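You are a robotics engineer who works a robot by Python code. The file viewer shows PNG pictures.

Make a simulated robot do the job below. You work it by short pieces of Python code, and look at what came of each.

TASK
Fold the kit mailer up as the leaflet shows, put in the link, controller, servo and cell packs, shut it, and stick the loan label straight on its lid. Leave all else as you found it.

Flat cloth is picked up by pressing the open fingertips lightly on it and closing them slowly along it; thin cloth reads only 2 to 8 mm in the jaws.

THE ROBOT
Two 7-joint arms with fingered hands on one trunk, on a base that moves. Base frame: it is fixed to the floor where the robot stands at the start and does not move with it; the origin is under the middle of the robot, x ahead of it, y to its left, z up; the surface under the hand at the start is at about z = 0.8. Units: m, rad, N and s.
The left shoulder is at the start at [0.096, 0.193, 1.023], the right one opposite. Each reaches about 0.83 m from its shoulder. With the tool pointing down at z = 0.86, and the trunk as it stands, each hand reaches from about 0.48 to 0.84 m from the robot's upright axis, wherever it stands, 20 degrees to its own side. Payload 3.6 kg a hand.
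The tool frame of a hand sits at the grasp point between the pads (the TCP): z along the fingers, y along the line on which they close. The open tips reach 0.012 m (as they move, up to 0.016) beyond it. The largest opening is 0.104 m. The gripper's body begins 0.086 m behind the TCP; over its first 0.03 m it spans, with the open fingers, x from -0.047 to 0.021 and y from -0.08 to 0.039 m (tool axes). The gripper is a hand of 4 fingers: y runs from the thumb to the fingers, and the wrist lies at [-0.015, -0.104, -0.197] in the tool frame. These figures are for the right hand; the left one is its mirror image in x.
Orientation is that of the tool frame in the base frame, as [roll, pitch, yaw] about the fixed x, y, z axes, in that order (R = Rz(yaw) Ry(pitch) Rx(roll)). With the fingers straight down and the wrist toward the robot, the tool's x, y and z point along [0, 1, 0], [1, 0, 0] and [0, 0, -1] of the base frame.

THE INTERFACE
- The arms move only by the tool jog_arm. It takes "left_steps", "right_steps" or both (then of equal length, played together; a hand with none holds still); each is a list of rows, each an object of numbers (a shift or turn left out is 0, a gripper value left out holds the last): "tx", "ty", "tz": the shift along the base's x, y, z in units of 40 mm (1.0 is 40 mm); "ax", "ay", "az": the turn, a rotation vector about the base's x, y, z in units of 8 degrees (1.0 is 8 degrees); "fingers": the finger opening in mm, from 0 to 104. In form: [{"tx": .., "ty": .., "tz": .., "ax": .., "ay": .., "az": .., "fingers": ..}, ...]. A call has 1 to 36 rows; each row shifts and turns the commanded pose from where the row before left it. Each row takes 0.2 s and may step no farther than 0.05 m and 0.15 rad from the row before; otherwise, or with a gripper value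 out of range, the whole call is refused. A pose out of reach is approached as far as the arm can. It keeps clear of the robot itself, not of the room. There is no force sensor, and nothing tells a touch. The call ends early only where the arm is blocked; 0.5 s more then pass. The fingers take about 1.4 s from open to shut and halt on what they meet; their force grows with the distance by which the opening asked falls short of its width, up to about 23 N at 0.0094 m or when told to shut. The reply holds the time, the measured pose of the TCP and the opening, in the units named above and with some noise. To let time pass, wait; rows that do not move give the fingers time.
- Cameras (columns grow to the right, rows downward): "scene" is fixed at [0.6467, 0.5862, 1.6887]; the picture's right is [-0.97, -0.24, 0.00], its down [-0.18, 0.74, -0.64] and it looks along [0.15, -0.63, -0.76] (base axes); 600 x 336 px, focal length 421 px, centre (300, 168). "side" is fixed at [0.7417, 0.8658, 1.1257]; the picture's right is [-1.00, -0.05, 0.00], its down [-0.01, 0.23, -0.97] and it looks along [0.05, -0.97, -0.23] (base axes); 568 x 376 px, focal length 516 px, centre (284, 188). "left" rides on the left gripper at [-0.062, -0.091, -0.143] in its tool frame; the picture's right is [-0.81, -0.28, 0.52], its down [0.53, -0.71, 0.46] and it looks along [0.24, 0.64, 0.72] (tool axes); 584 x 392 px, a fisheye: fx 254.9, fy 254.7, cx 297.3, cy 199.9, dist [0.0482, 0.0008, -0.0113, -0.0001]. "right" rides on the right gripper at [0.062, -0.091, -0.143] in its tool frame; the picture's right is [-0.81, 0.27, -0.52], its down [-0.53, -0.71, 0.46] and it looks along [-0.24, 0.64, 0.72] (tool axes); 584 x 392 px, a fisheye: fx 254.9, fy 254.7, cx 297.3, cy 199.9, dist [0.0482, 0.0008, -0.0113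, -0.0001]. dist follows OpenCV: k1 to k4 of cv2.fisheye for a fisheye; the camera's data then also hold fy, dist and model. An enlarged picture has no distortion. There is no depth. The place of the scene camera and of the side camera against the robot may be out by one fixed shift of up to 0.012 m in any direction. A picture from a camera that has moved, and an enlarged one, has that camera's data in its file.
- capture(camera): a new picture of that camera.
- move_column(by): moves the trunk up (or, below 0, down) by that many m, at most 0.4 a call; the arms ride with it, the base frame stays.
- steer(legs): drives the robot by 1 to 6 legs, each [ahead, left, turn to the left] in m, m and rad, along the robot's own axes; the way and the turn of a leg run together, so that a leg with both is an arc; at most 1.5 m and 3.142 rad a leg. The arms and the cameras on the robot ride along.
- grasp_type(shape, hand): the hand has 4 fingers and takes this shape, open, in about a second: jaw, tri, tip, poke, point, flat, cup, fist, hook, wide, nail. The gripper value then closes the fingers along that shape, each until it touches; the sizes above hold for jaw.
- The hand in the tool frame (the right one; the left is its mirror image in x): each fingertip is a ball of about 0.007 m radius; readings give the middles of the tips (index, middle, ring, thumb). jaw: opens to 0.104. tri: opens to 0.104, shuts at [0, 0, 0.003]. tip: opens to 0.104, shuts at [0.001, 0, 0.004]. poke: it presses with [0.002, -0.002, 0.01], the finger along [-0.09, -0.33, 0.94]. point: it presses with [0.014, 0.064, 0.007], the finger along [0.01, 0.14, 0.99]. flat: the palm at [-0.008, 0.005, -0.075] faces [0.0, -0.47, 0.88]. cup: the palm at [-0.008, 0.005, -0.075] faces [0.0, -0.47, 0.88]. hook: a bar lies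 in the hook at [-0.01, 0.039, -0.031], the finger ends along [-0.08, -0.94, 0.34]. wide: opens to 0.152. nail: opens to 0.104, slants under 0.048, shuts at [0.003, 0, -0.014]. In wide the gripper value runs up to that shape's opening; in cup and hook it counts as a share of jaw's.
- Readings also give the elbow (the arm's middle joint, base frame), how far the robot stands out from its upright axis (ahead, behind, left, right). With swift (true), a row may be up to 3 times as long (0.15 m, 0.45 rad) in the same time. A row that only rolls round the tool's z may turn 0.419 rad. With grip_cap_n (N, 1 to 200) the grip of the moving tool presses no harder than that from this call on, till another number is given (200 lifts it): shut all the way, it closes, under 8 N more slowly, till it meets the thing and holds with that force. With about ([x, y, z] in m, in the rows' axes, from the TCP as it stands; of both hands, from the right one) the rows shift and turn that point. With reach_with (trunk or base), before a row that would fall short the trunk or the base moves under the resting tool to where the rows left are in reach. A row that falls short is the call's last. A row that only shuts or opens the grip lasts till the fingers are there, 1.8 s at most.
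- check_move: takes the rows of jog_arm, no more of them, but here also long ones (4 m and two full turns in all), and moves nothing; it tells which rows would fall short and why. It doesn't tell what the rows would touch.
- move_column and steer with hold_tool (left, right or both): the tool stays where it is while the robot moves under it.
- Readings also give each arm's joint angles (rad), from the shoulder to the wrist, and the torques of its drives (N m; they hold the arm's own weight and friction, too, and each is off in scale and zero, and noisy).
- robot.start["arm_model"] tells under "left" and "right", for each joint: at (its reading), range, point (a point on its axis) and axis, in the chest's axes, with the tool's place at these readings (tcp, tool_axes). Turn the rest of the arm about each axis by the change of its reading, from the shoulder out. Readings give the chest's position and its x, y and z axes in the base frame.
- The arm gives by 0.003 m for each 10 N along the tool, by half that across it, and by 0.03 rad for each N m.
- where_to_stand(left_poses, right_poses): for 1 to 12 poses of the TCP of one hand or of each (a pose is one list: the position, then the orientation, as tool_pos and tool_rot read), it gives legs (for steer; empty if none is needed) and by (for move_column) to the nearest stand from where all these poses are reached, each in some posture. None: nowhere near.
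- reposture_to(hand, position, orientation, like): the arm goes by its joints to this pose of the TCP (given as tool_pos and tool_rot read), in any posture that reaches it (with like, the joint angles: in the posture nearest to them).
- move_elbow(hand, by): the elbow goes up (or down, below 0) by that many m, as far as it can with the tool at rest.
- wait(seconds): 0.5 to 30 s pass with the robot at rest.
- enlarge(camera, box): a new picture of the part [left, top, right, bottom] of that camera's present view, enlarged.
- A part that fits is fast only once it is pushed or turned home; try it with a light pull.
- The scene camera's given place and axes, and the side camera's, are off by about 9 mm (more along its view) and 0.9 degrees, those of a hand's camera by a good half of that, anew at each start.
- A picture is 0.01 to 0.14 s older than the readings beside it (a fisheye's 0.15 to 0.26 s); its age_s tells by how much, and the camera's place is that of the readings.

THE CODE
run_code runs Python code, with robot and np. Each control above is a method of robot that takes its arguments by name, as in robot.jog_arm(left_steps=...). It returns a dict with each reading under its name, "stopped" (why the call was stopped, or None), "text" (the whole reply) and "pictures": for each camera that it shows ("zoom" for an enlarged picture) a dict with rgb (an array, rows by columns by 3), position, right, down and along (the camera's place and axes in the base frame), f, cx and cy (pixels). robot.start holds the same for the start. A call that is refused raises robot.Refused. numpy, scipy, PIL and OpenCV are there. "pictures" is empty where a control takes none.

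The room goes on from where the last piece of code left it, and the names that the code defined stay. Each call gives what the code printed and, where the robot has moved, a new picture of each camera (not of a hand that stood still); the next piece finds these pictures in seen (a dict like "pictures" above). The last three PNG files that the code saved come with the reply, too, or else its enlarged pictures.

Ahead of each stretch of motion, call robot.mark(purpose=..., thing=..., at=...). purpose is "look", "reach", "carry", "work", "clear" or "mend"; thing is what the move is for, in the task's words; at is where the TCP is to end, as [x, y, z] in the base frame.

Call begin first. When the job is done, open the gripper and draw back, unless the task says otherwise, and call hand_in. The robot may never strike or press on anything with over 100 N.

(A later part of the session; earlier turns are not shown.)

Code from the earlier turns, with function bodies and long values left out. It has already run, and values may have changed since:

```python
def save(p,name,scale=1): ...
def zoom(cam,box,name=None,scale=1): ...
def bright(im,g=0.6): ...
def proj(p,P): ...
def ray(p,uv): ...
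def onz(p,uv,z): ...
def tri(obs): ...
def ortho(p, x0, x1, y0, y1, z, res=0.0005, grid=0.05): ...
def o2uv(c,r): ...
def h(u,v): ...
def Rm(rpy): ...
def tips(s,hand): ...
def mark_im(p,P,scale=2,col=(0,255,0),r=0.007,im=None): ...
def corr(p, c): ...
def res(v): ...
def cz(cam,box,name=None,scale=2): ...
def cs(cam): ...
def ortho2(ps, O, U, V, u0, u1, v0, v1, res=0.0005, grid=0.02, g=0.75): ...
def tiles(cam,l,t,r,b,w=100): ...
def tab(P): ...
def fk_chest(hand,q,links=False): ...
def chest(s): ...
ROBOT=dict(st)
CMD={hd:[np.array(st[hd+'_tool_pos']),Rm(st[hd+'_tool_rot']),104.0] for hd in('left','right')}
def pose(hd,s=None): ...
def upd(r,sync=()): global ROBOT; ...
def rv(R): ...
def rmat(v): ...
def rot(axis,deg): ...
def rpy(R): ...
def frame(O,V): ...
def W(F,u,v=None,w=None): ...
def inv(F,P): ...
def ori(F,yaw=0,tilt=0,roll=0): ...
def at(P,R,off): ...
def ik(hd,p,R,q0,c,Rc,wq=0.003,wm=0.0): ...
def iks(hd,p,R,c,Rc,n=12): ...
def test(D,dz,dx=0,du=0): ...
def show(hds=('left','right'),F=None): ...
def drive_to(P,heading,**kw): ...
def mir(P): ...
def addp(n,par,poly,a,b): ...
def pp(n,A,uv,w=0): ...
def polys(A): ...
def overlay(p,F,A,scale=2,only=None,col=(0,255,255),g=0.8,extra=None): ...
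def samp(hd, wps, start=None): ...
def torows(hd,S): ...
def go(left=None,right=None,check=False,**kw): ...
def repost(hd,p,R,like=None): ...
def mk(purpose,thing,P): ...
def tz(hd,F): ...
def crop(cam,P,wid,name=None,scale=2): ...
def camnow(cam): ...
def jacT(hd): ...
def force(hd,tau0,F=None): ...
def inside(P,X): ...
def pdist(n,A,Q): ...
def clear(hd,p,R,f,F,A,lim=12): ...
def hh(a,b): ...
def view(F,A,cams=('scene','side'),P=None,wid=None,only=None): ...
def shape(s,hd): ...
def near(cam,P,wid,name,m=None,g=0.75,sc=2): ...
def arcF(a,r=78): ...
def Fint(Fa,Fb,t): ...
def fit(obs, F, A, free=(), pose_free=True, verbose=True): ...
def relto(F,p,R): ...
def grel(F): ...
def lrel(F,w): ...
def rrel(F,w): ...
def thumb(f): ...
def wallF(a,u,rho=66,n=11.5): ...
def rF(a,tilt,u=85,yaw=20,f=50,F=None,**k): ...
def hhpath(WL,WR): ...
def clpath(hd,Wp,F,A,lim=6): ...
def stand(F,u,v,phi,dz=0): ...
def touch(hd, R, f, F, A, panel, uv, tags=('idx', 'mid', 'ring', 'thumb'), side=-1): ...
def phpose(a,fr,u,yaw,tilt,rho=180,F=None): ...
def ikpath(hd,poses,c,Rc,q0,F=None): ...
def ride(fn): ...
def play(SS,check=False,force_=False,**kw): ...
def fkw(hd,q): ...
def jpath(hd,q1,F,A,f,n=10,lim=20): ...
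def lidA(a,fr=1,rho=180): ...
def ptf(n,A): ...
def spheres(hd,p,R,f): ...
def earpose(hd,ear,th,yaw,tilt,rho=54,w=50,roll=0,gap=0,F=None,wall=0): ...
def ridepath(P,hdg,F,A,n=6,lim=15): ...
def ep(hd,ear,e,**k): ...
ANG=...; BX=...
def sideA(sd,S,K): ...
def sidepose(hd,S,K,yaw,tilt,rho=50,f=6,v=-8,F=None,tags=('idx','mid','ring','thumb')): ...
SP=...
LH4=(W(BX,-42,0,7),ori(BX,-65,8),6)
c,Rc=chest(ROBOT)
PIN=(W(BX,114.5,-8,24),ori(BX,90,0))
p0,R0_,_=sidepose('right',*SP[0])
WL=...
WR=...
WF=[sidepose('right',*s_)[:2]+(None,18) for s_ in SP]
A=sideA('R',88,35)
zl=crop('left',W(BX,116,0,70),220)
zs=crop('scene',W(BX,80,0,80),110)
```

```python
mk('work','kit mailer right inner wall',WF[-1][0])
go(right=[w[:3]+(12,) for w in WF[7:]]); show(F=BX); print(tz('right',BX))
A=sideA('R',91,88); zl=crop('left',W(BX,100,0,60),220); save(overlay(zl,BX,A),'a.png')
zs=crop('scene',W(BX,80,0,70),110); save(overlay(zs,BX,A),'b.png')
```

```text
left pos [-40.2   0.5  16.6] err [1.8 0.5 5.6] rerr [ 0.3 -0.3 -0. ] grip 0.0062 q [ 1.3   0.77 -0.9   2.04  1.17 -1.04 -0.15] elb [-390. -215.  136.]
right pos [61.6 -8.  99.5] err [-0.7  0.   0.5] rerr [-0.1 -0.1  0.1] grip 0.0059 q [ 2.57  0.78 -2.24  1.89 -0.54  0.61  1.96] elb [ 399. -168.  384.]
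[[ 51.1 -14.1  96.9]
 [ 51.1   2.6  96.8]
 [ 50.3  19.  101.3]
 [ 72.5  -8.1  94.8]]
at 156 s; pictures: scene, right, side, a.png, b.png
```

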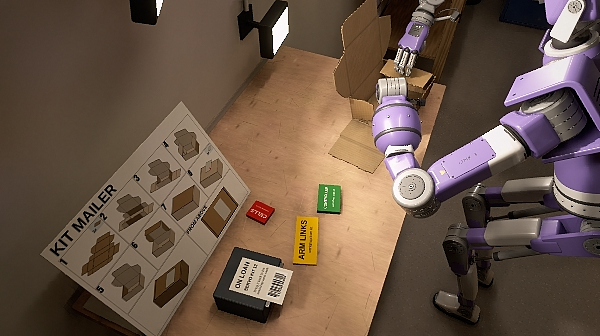

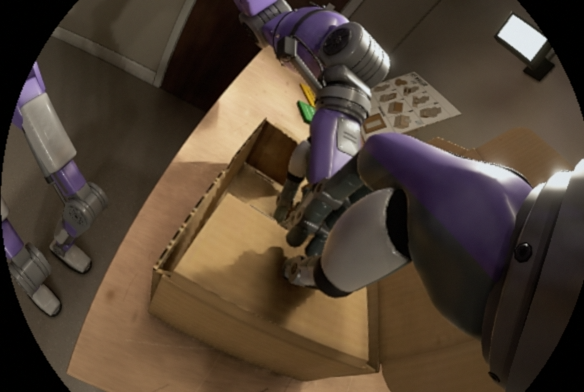

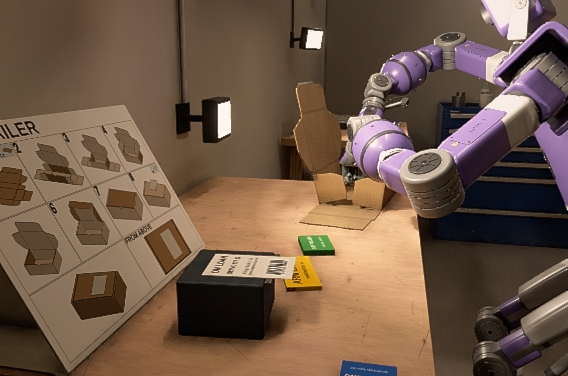

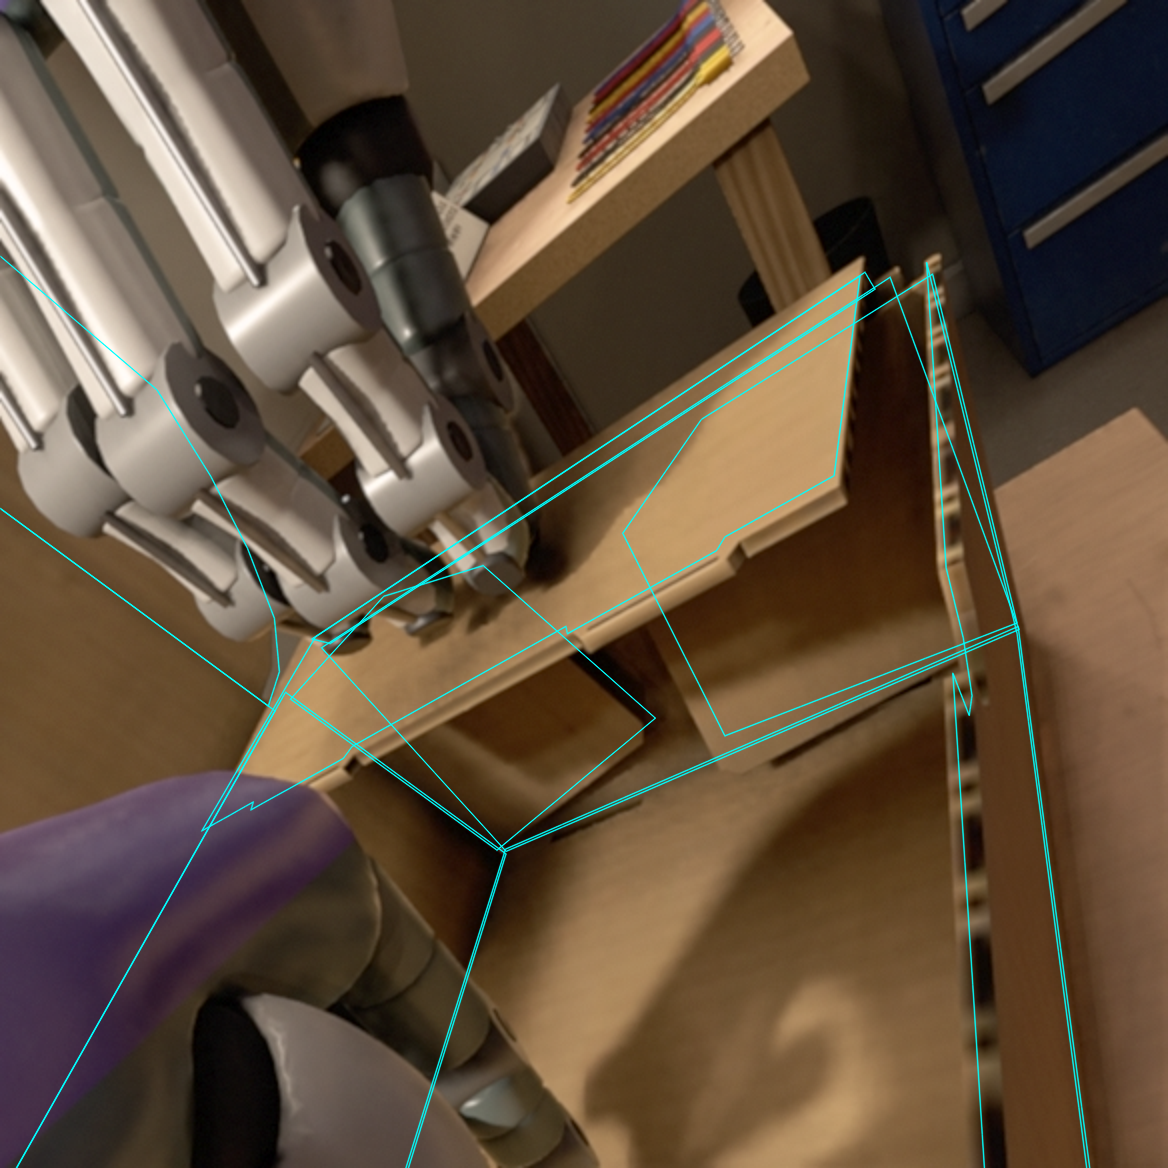

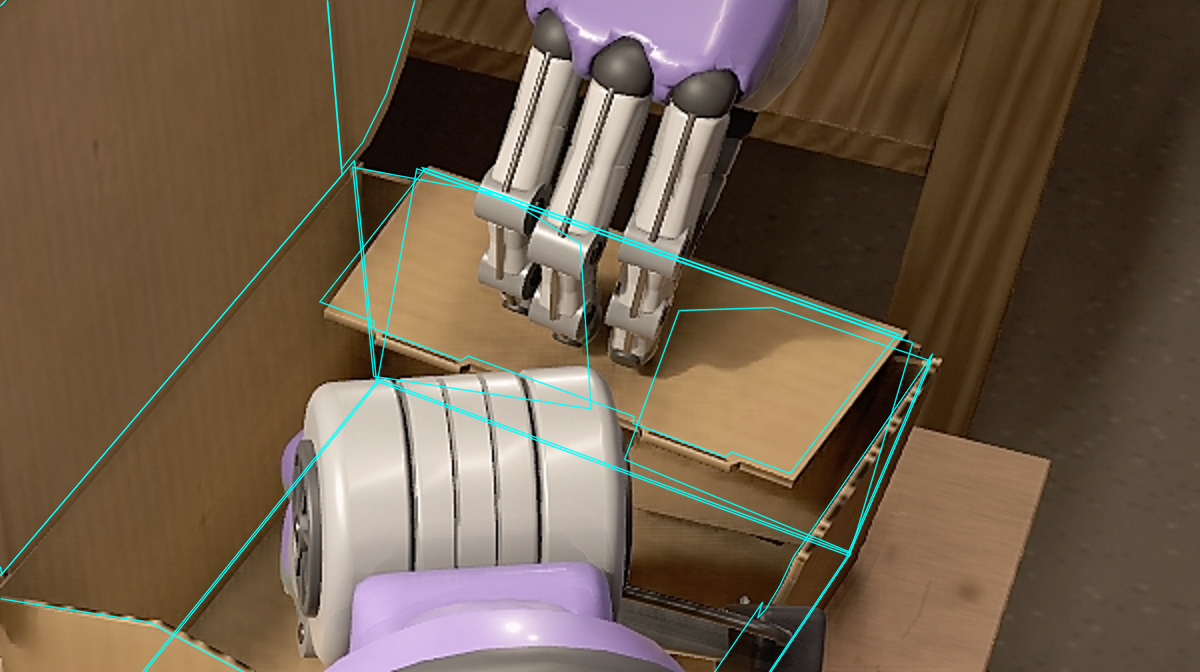

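```python
def roll(hd,fu,fw,tu,tilt,v=-8,F=None):
    # finger centres at (fu,fw), thumb centre at tu, for the right wall (mirrored for the left)
    F=F or BX; s=1 if hd=='right' else -1; R=ori(F,s*90,tilt); d=(tu-fu)/np.cos(np.radians(tilt)); f=max(0,d-15)
    return (at(W(F,s*fu,v,fw),R,[0,d/2,3.5]),R,f)
RO=[(53,94,76,2),(55,93,92,-4),(57,92,108,-6),(58,92,122,-6),(59,91,135,-4),(59,84,135,3),(59.5,74,134,7),(62,63,133,8),(68,52,132,8),(75,43,132,7),(84,35,131,5),(93,30,131,3)]
WR=[roll('right',*x)+(30,) for x in RO]
for x,w,K in zip(RO,WR,[88,88,88,88,90,100,110,122,135,147,160,170]): print(x,round(w[2]),inv(BX,w[0]).round(),clear('right',*w[:3],BX,sideA('R',90,K),4),'|',hh(CMD['left'],w[:3]))
assert go(right=WR,check=True)
mk('work','kit mailer right inner wall',W(BX,114.7,-8,29))
go(right=WR[:9]); show(F=BX); print(tz('right',BX))
A=sideA('R',90,135); zl=crop('left',W(BX,100,0,50),200); save(overlay(zl,BX,A),'a.png')
zs=crop('scene',W(BX,80,0,70),110); save(overlay(zs,BX,A),'b.png')
```

```text
(53, 94, 76, 2) 8 [65. -8. 97.] idx-IR:-1 mid-IR:-2 ring-IR:2 thumb-IR:-1 | palm/mid:41
(55, 93, 92, -4) 22 [73. -8. 98.] idx-IR:-2 mid-IR:-3 ring-IR:1 thumb-IR:2 | idx/mid:41
(57, 92, 108, -6) 36 [82. -8. 98.] idx-IR:-3 mid-IR:-4 ring-IR:0 thumb-IR:4 | idx/mid:44
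(58, 92, 122, -6) 49 [90. -8. 99.] idx-IR:-3 mid-IR:-4 ring-IR:0 | idx/mid:48
(59, 91, 135, -4) 61 [97. -8. 97.] idx-IR:-2 mid-IR:-3 ring-IR:1 | idx/mid:53
(59, 84, 135, 3) 61 [97. -8. 86.] idx-IR:1 mid-IR:0 ring-IR:4 | idx/mid:55
(59.5, 74, 134, 7) 60 [97. -8. 73.] idx-IR:0 mid-IR:-0 ring-IR:3 | idx/mid:55
(62, 63, 133, 8) 57 [98. -8. 61.] thumb-SR:4 idx-IR:1 mid-IR:0 ring-IR:3 | idx/mid:55
(68, 52, 132, 8) 50 [100.  -8.  51.] thumb-SR:3 idx-IR:0 mid-IR:-0 ring-IR:2 | idx/mid:57
(75, 43, 132, 7) 42 [104.  -8.  43.] thumb-SR:3 idx-IR:0 mid-IR:-0 ring-IR:2 | idx/mid:60
(84, 35, 131, 5) 32 [108.  -8.  36.] thumb-SR:2 idx-IR:0 mid-IR:0 ring-IR:1 | idx/mid:64
(93, 30, 131, 3) 23 [112.  -8.  32.] thumb-SR:2 idx-IR:-1 mid-IR:-1 ring-IR:-0 | idx/mid:68
13 rows: every row is in reach
time: 158.7
left_tool_pos: [0.6248, -0.4288, 0.8164]
left_tool_rot: [2.993, -0.004, 0.113]
left_grip_width: 0.005
left_shape: tip
left_fingertips: [[-0.0009, 0.0101, 0.005], [0.0086, -0.0039, -0.0468], [0.0254, -0.0069, -0.0545], [0.0002, -0.0104, 0.0033]]
left_joint angles: [1.293, 0.77, -0.897, 2.037, 1.168, -1.037, -0.15]
left_joint torques: [6.51, 5.04, 0.61, 0.61, -0.19, -1.16, 0.02]
left_elbow: [0.5326, -0.0298, 0.9365]
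right_tool_pos: [0.5755, -0.5568, 0.8693]
right_tool_rot: [2.953, 0.018, 2.817]
right_grip_width: 0.0547
right_shape: jaw
right_fingertips: [[0.0061, 0.0345, 0.0035], [-0.0111, 0.0358, 0.0017], [-0.027, 0.033, -0.0002], [0.0002, -0.033, 0.0029]]
right_joint angles: [2.3
Traceback (most recent call last):
  File "code75", line 11, in <module>
    go(right=WR[:9]); show(F=BX); print(tz('right',BX))
    ~~^^^^^^^^^^^^^^
  File "code17", line 38, in go
    return play({hd:samp(hd,w) for hd,w in(('left',left),('right',right)) if w},check,**kw)
  File "code47", line 22, in play
    raise RuntimeError('the move ended early')
RuntimeError: the move ended early
at 159 s; pictures: scene, right, side
```

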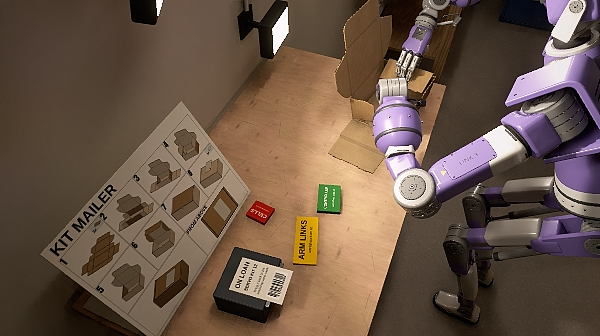

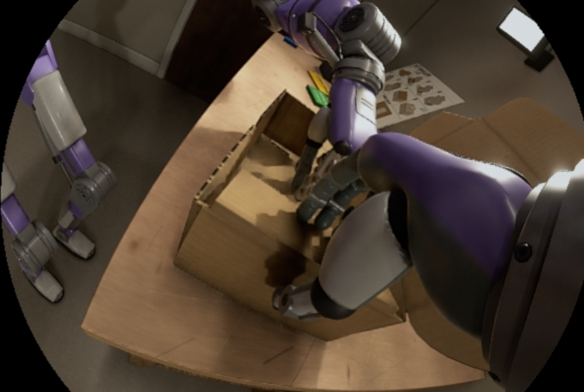

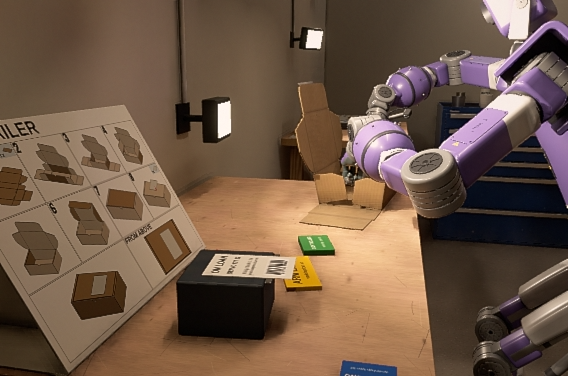

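```python
print(ROBOT['text'][700:]); print(ROBOT['stopped']); show(F=BX); print(tz('right',BX))
A=sideA('R',90,112); zl=crop('left',W(BX,100,0,50),200); save(overlay(zl,BX,A),'a.png')
zs=crop('scene',W(BX,80,0,70),110); save(overlay(zs,BX,A),'b.png')
zr=crop('right',W(BX,100,-20,60),220); save(overlay(zr,BX,A),'c.png')
```

```text
6, 0.935, -2.065, 1.869, -0.728, 0.688, 1.962]
right_joint torques: [0.37, -0.82, -5.11, -1.36, -3.51, 1.27, -0.29]
right_elbow: [0.2974, -0.8193, 1.1376]
right joints allow a turn about the tool's z of: [0.524, -5.585]
trunk travel left (down, up): [-0.335, 0.201]
robot x, y, heading: [0.1679, -0.3202, -0.325]
stands out: [0.528, 0.279, 0.468, 0.503]
chest position: [0.2249, -0.3397, 1.1149]
chest axes: [[0.8012, -0.2713, -0.5333], [0.3206, 0.9472, -0.0003], [0.5053, -0.1707, 0.8459]]
None
left pos [-40.2  -1.6  15.9] err [ 1.8 -1.6  4.9] rerr [ 0.4 -0.4 -0.1] grip 0.005 q [ 1.29  0.77 -0.9   2.04  1.17 -1.04 -0.15] elb [-390. -215.  136.]
right pos [96.8 -7.9 68.8] err [0. 0. 0.] rerr [0. 0. 0.] grip 0.0547 q [ 2.36  0.94 -2.06  1.87 -0.73  0.69  1.96] elb [ 434. -189.  337.]
[[ 62.2 -13.9  71.7]
 [ 61.3   3.2  74. ]
 [ 64.5  19.1  75.7]
 [128.7  -8.   59.8]]
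at 159 s; pictures: a.png, b.png, c.png
```

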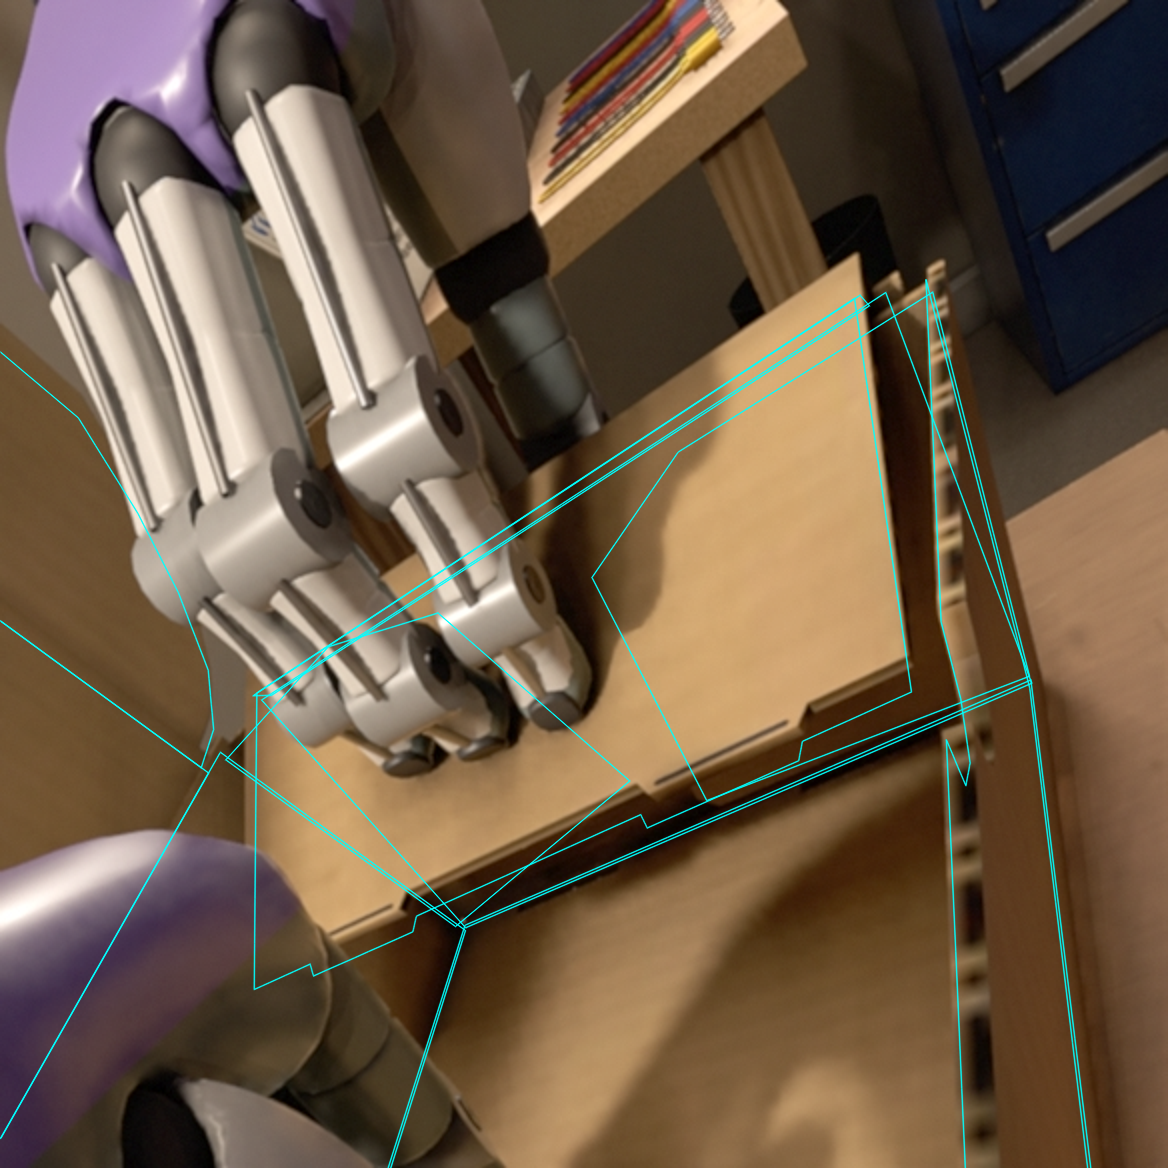

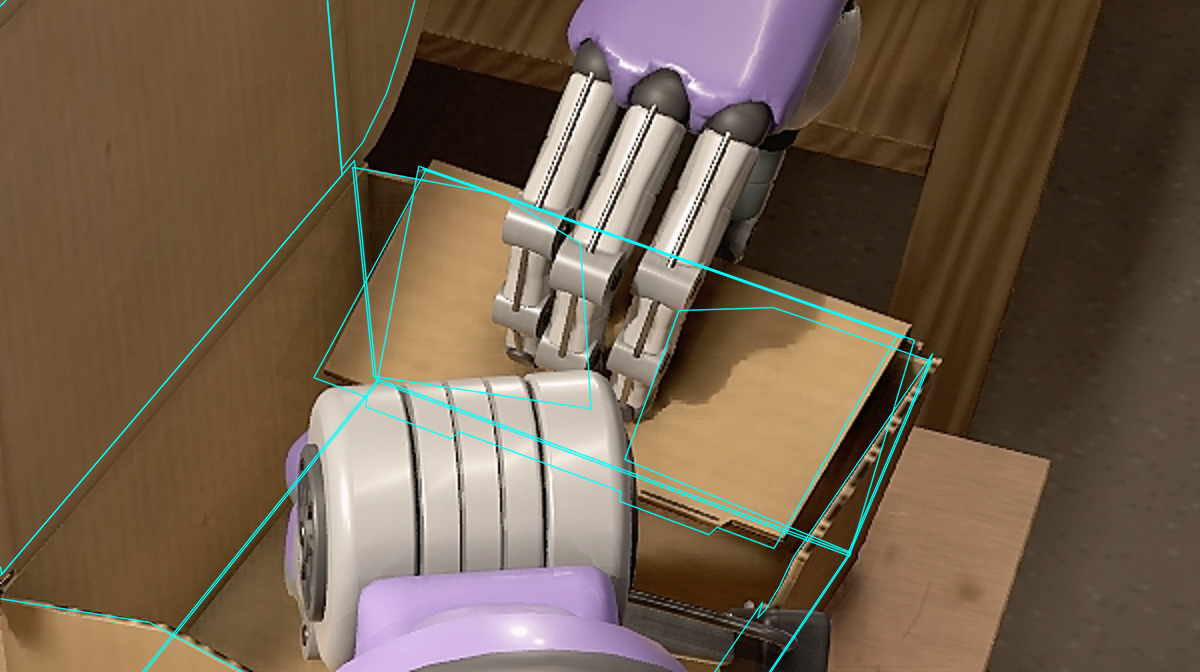

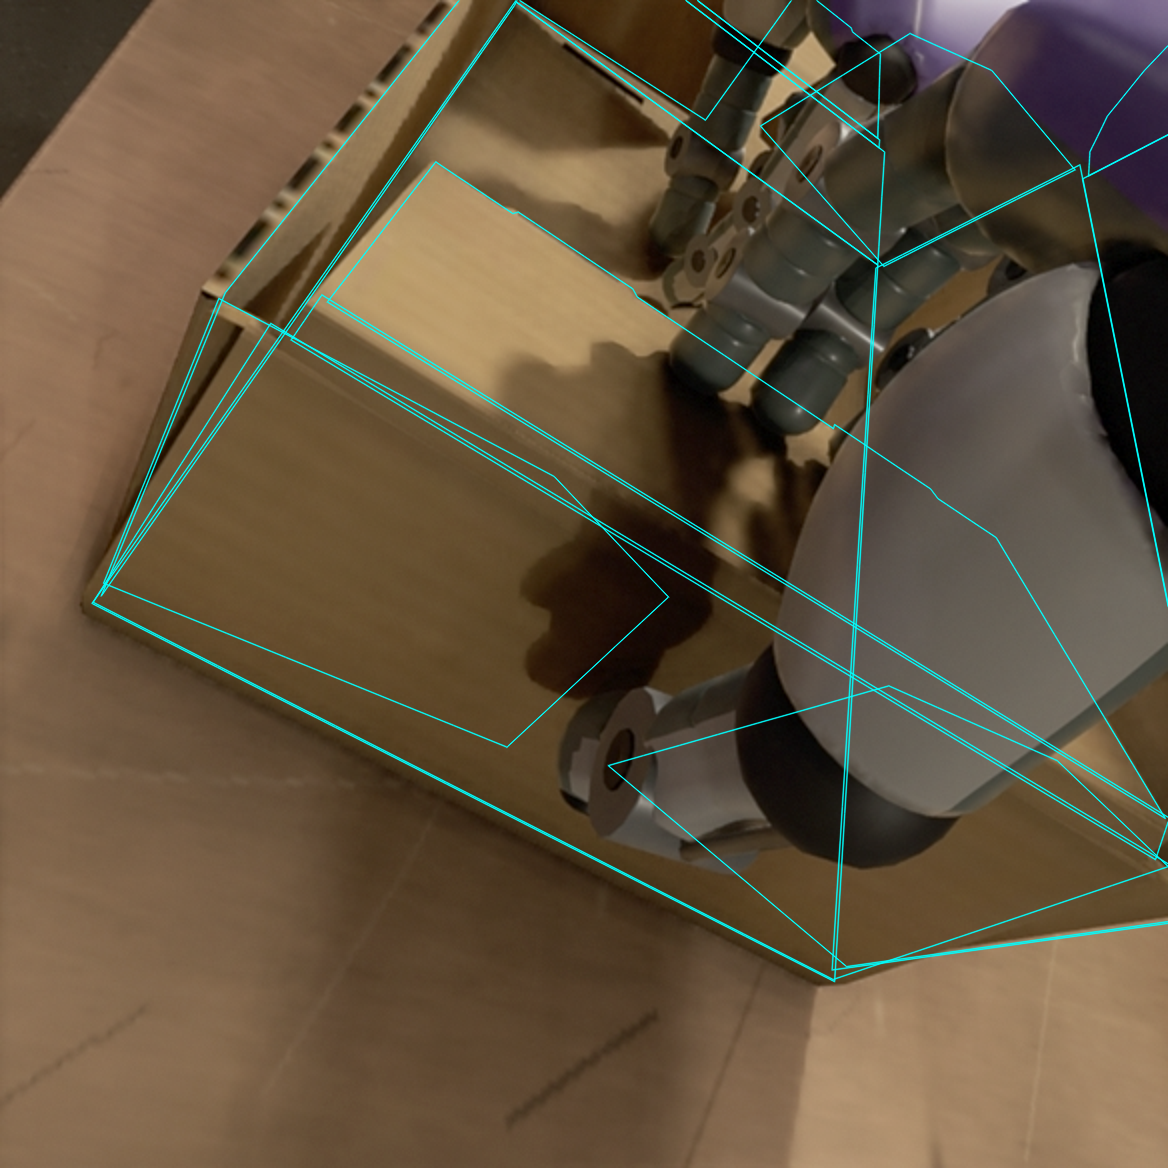

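```python
CMD['right']=list(roll('right',*RO[8]))
mk('mend','kit mailer right inner wall',roll('right',60,76,133,7)[0])
go(right=[roll('right',60,75,133,7)+(10,)]); show(F=BX); print(tz('right',BX),ROBOT['right_joint torques'])
def earpin(B,f,F=None,dz=0):
    F=F or BX; A=dict(ANG,B=B); return (W(F,pp('eBL',A,(-116-55,77+50),-1.2))+[0,0,(3+dz)/1000],ori(F,-85,0),f)
WL=[(W(BX,-45,0,70),None,6,25),(W(BX,-70,15,108),ori(BX,-78,2),20,25),(earpin(75,28)[0]+[0,0,0.045],earpin(75,28)[1],28,25),earpin(75,28)+(15,)]
A=sideA('R',90,112); clpath('left',WL,BX,A,8); hhpath(WL,None)
for B in(75,91): print(inv(BX,earpin(B,0)[0]).round(),clear('left',*earpin(B,2.5),BX,dict(A,B=B),12))
go(left=WL+[earpin(91,0)],check=True)
zl=crop('left',W(BX,100,0,50),200); save(overlay(zl,BX,A),'a.png')
```

```text
left pos [-40.2   0.1  16.4] err [1.8 0.1 5.4] rerr [ 0.4 -0.3 -0. ] grip 0.006 q [ 1.3   0.77 -0.9   2.04  1.17 -1.04 -0.15] elb [-390. -217.  135.]
right pos [97.2 -9.7 76.2] err [ 0.3 -1.7  2.2] rerr [0.1 0.6 0.1] grip 0.0549 q [ 2.42  0.9  -2.1   1.88 -0.77  0.7   2.05] elb [ 427. -184.  350.]
[[ 62.5 -15.9  77.3]
 [ 60.2   1.6  75.5]
 [ 61.4  17.3  81.1]
 [132.6 -10.3  68.1]] [11.62, -1.45, 6.57, -0.47, -0.07, -0.26, 0.09]
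rows 10 1 hands min idx/mid:52 at 0
[-112.   37.   65.] idx-eBL:-1 thumb-eBL:-2
[-112.   21.   52.] ring-lid:11 palm-lid:3 idx-eBL:-1 mid-eBL:10 ring-eBL:9 thumb-eBL:-2 palm-dL:3 wrist-dL:1
11 rows: every row is in reach
at 160 s; pictures: scene, right, side, a.png
```

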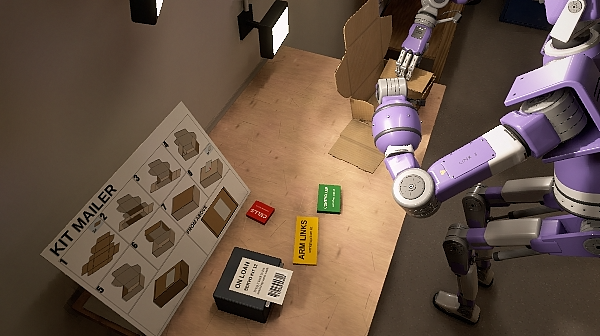

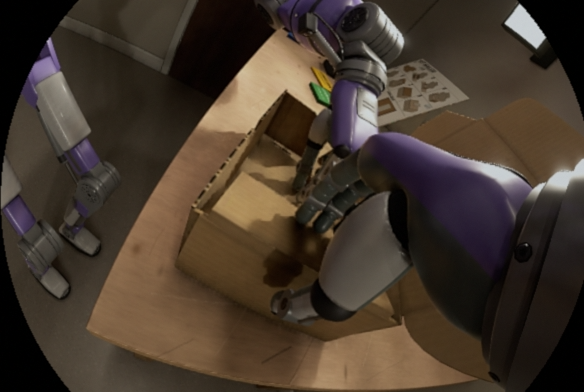

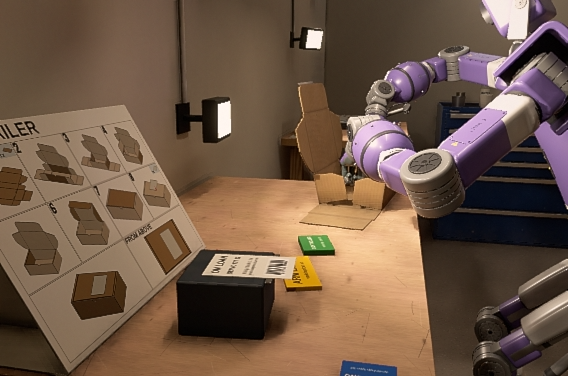

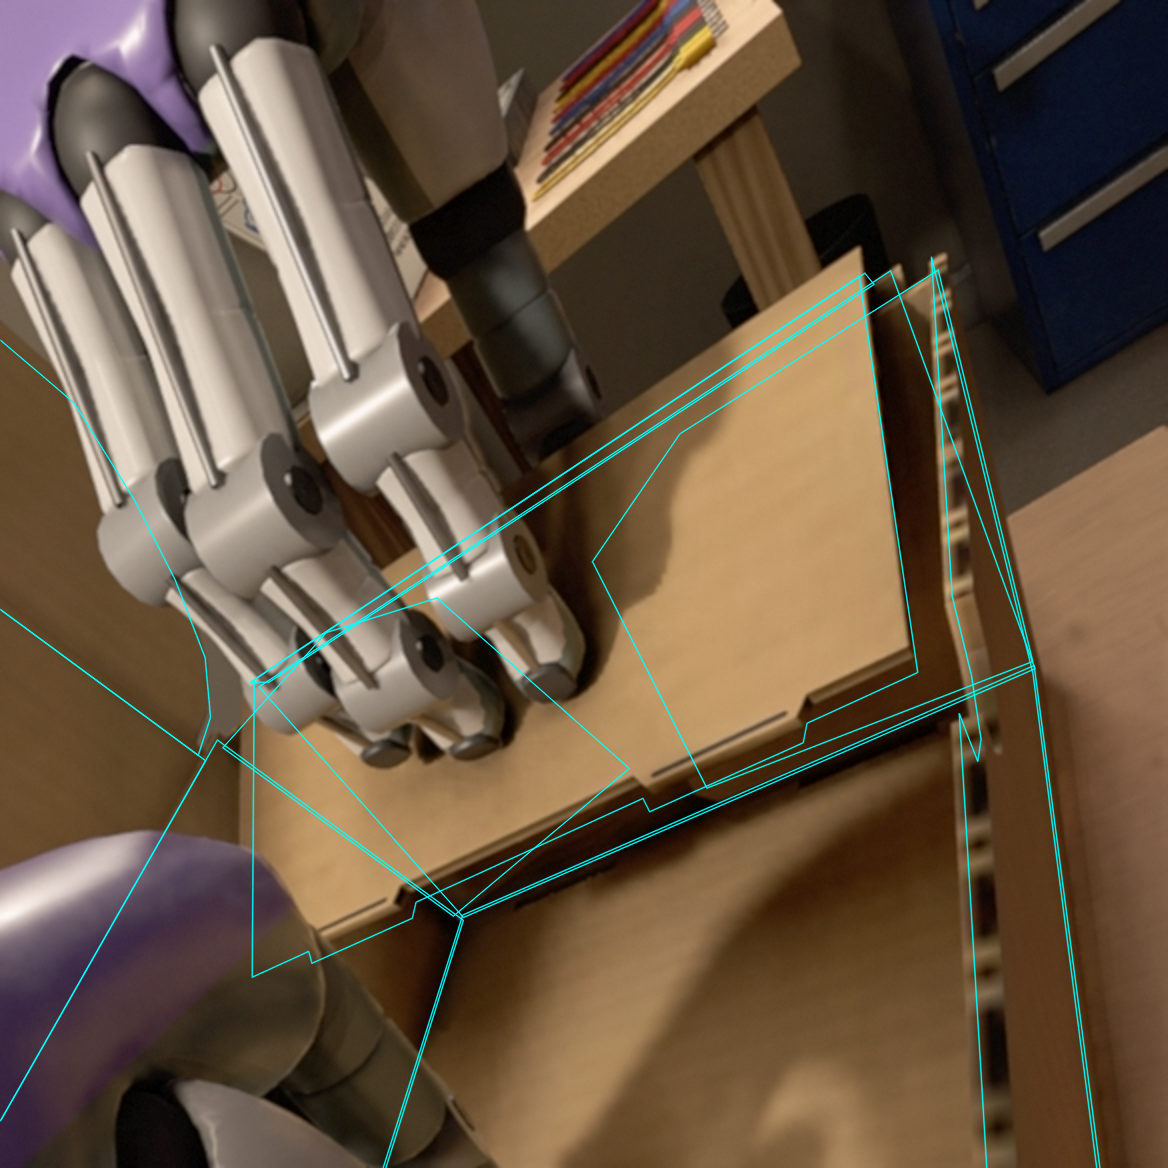

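```python
mk('mend','kit mailer back wall',earpin(75,0)[0])
go(left=WL); show(F=BX)
zr=crop('right',W(BX,-112,37,60),120); save(overlay(zr,BX,A),'a.png',0.7)
zl=crop('left',W(BX,-112,37,60),150); save(overlay(zl,BX,A),'b.png',0.7)
```

```text
left pos [-111.7   35.6   64.5] err [ 0.2 -1.4 -0.5] rerr [ 0.1 -0.  -0.2] grip 0.0274 q [ 1.52  0.75 -0.84  1.73  1.58 -1.4  -0.7 ] elb [-386. -179.  180.]
right pos [96.3 -8.2 73.3] err [-0.6 -0.2 -0.7] rerr [-0.1  0.3  0. ] grip 0.0581 q [ 2.42  0.9  -2.1   1.88 -0.77  0.7   2.05] elb [ 422. -180.  350.]
at 163 s; pictures: scene, right, left, side, a.png, b.png
```

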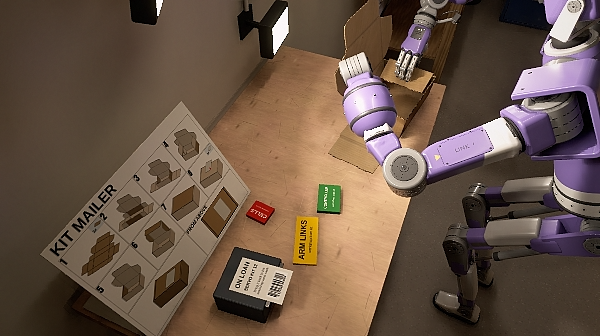

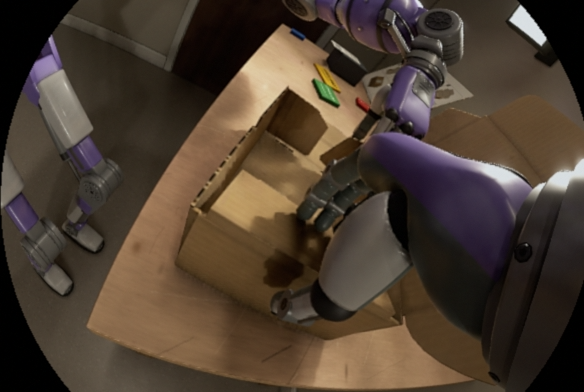

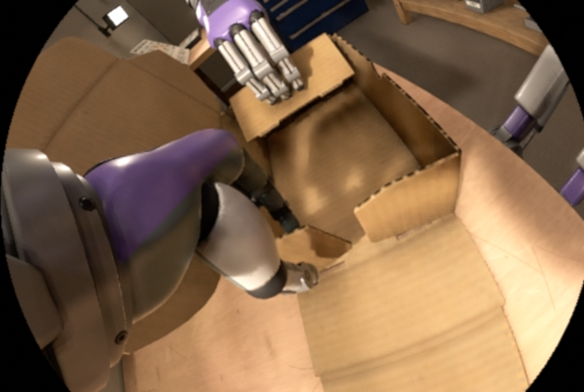

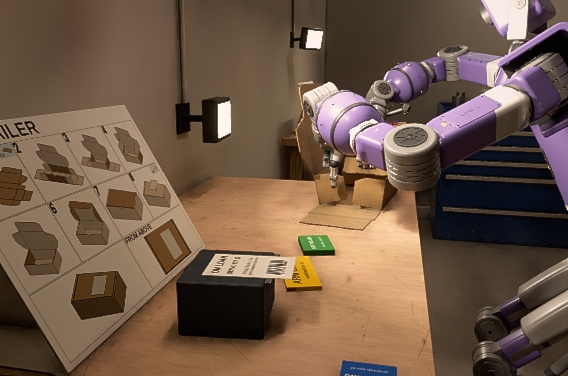

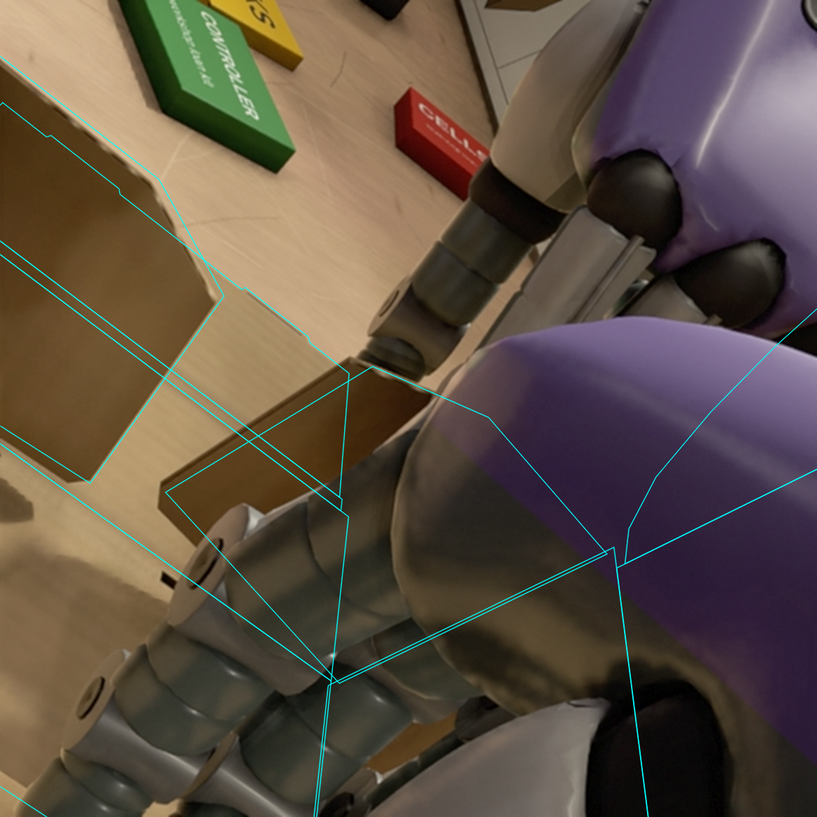

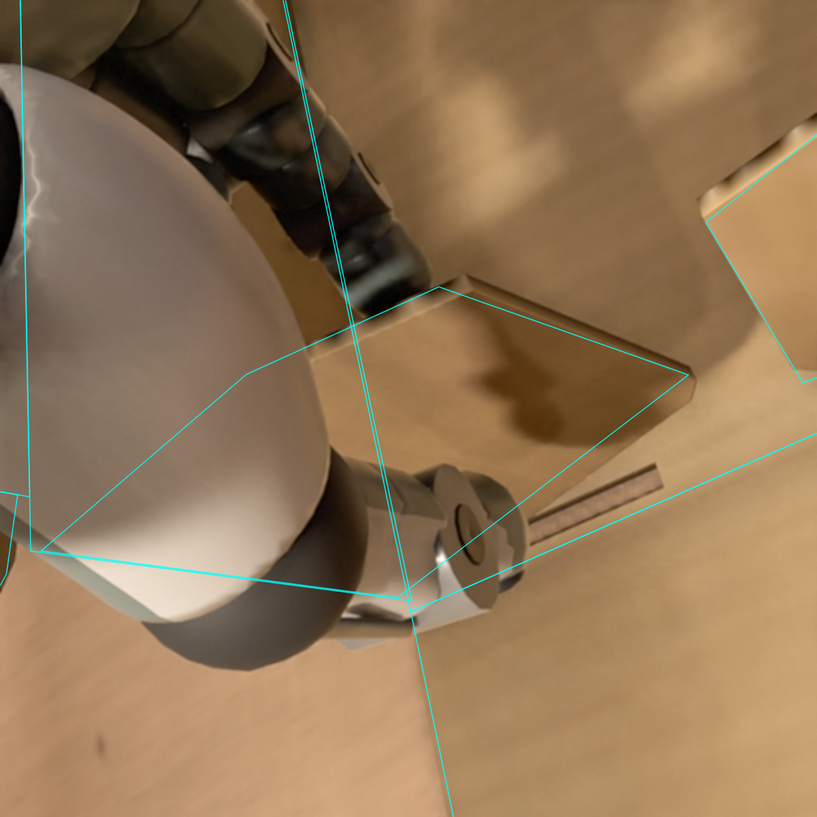

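```python
go(left=[(None,None,0)]); print(ROBOT['left_grip_width'])
mk('mend','kit mailer back wall',earpin(89,0)[0])
go(left=[earpin(B,0)+(6,) for B in(80,85,89)]); show(F=BX); print(tz('right',BX),ROBOT['right_joint torques'])
ANG.update(B=90); A=sideA('R',90,112)
zl=crop('left',W(BX,100,0,50),150); save(overlay(zl,BX,A),'a.png')
z2=crop('side',W(BX,0,30,100),200); save(overlay(z2,BX,A),'b.png')
```

```text
0.0
left pos [-110.1   22.8   52.8] err [ 1.8 -0.2 -0.6] rerr [ 0.3 -0.1 -0. ] grip 0.0 q [ 1.48  0.78 -0.84  1.79  1.57 -1.37 -0.68] elb [-395. -185.  175.]
right pos [97.2 -8.4 72.3] err [ 0.2 -0.4 -1.7] rerr [-0.2  0.1  0. ] grip 0.0579 q [ 2.42  0.89 -2.1   1.88 -0.77  0.7   2.05] elb [ 422. -182.  352.]
[[ 61.  -14.7  72. ]
 [ 60.6   2.6  72.9]
 [ 61.3  18.7  76.8]
 [132.7  -9.   64.6]] [13.19, -1.32, 8.26, -0.4, 0.41, -0.48, 0.07]
at 167 s; pictures: scene, left, side, a.png, b.png
```

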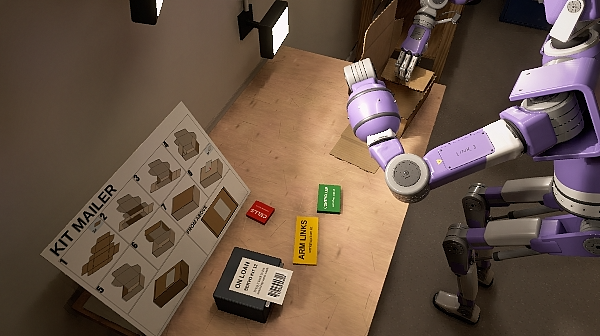

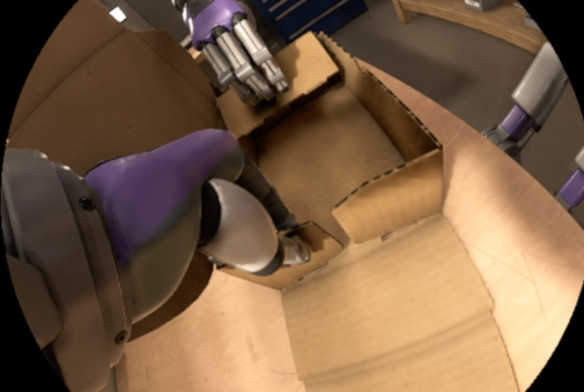

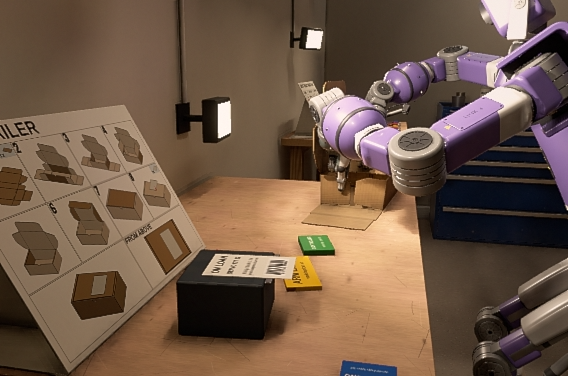

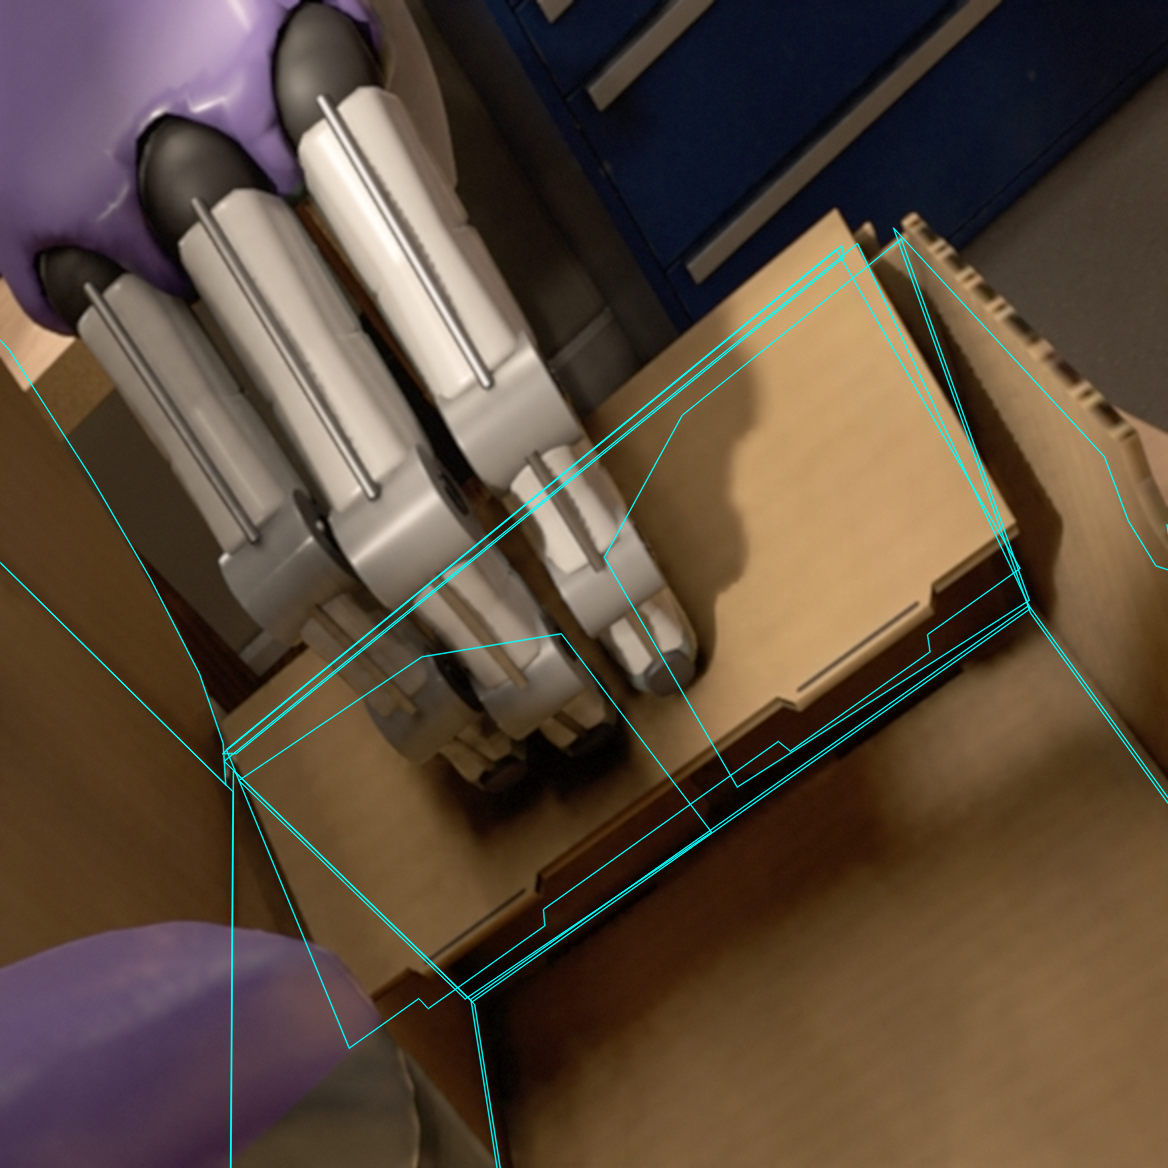

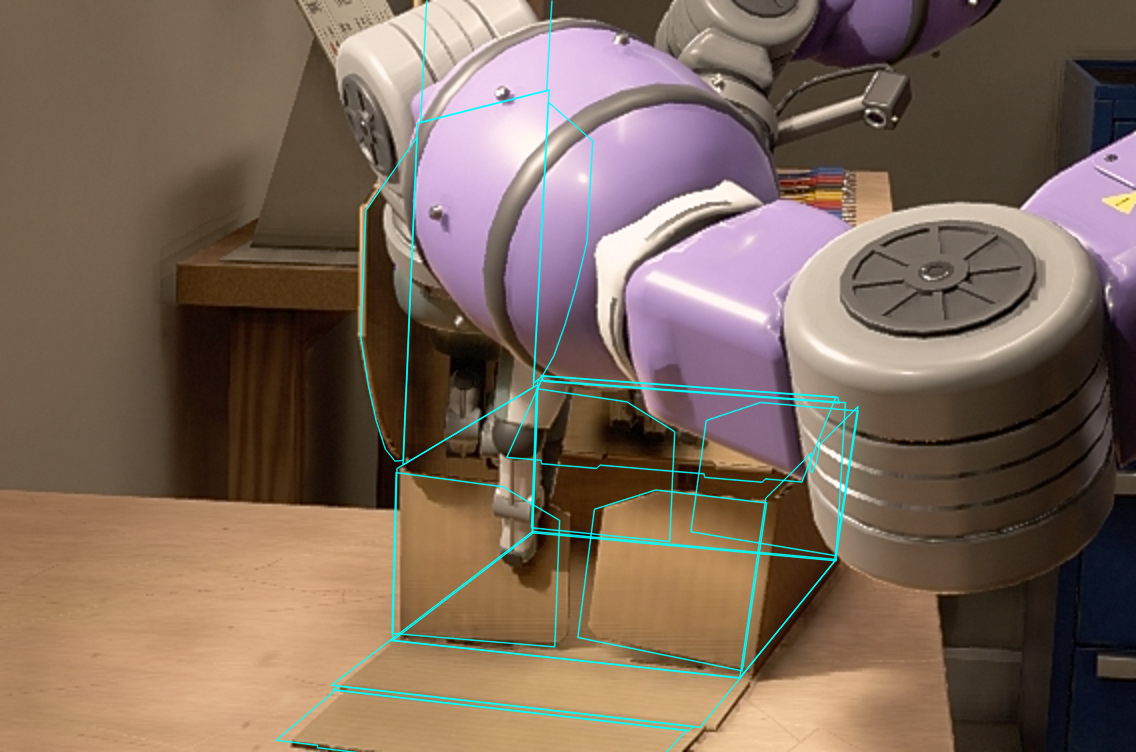

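```python
def Fmove(F,du=0,dv=0,dth=0): return dict(O=W(F,du,dv,0),M=rot([0,0,1],dth)@F['M'])
BX=Fmove(BX,0,-3,0.6)
def err(hd,F=None): return ((pose(hd)[0]-CMD[hd][0])@(F or BX)['M']*1000).round(1)
mk('work','kit mailer right inner wall',W(BX,114.7,-8,29))
for x in [(61,68,133,7),(64,59,133,7)]:
    go(right=[roll('right',*x)+(8,)]); e=err('right'); print(x,e,ROBOT['right_joint torques'])
    if e[2]>5: break
A=sideA('R',90,128); zl=crop('left',W(BX,100,0,50),150); save(overlay(zl,BX,A),'a.png')
```

```text
(61, 68, 133, 7) [-0.9 -1.2 -1. ] [13.21, -0.71, 8.62, -0.87, 0.35, -0.48, 0.03]
(64, 59, 133, 7) [-1.3  0.3 -1. ] [13.3, -0.82, 8.21, -0.59, 0.3, -0.41, 0.07]
at 169 s; pictures: scene, right, side, a.png
```

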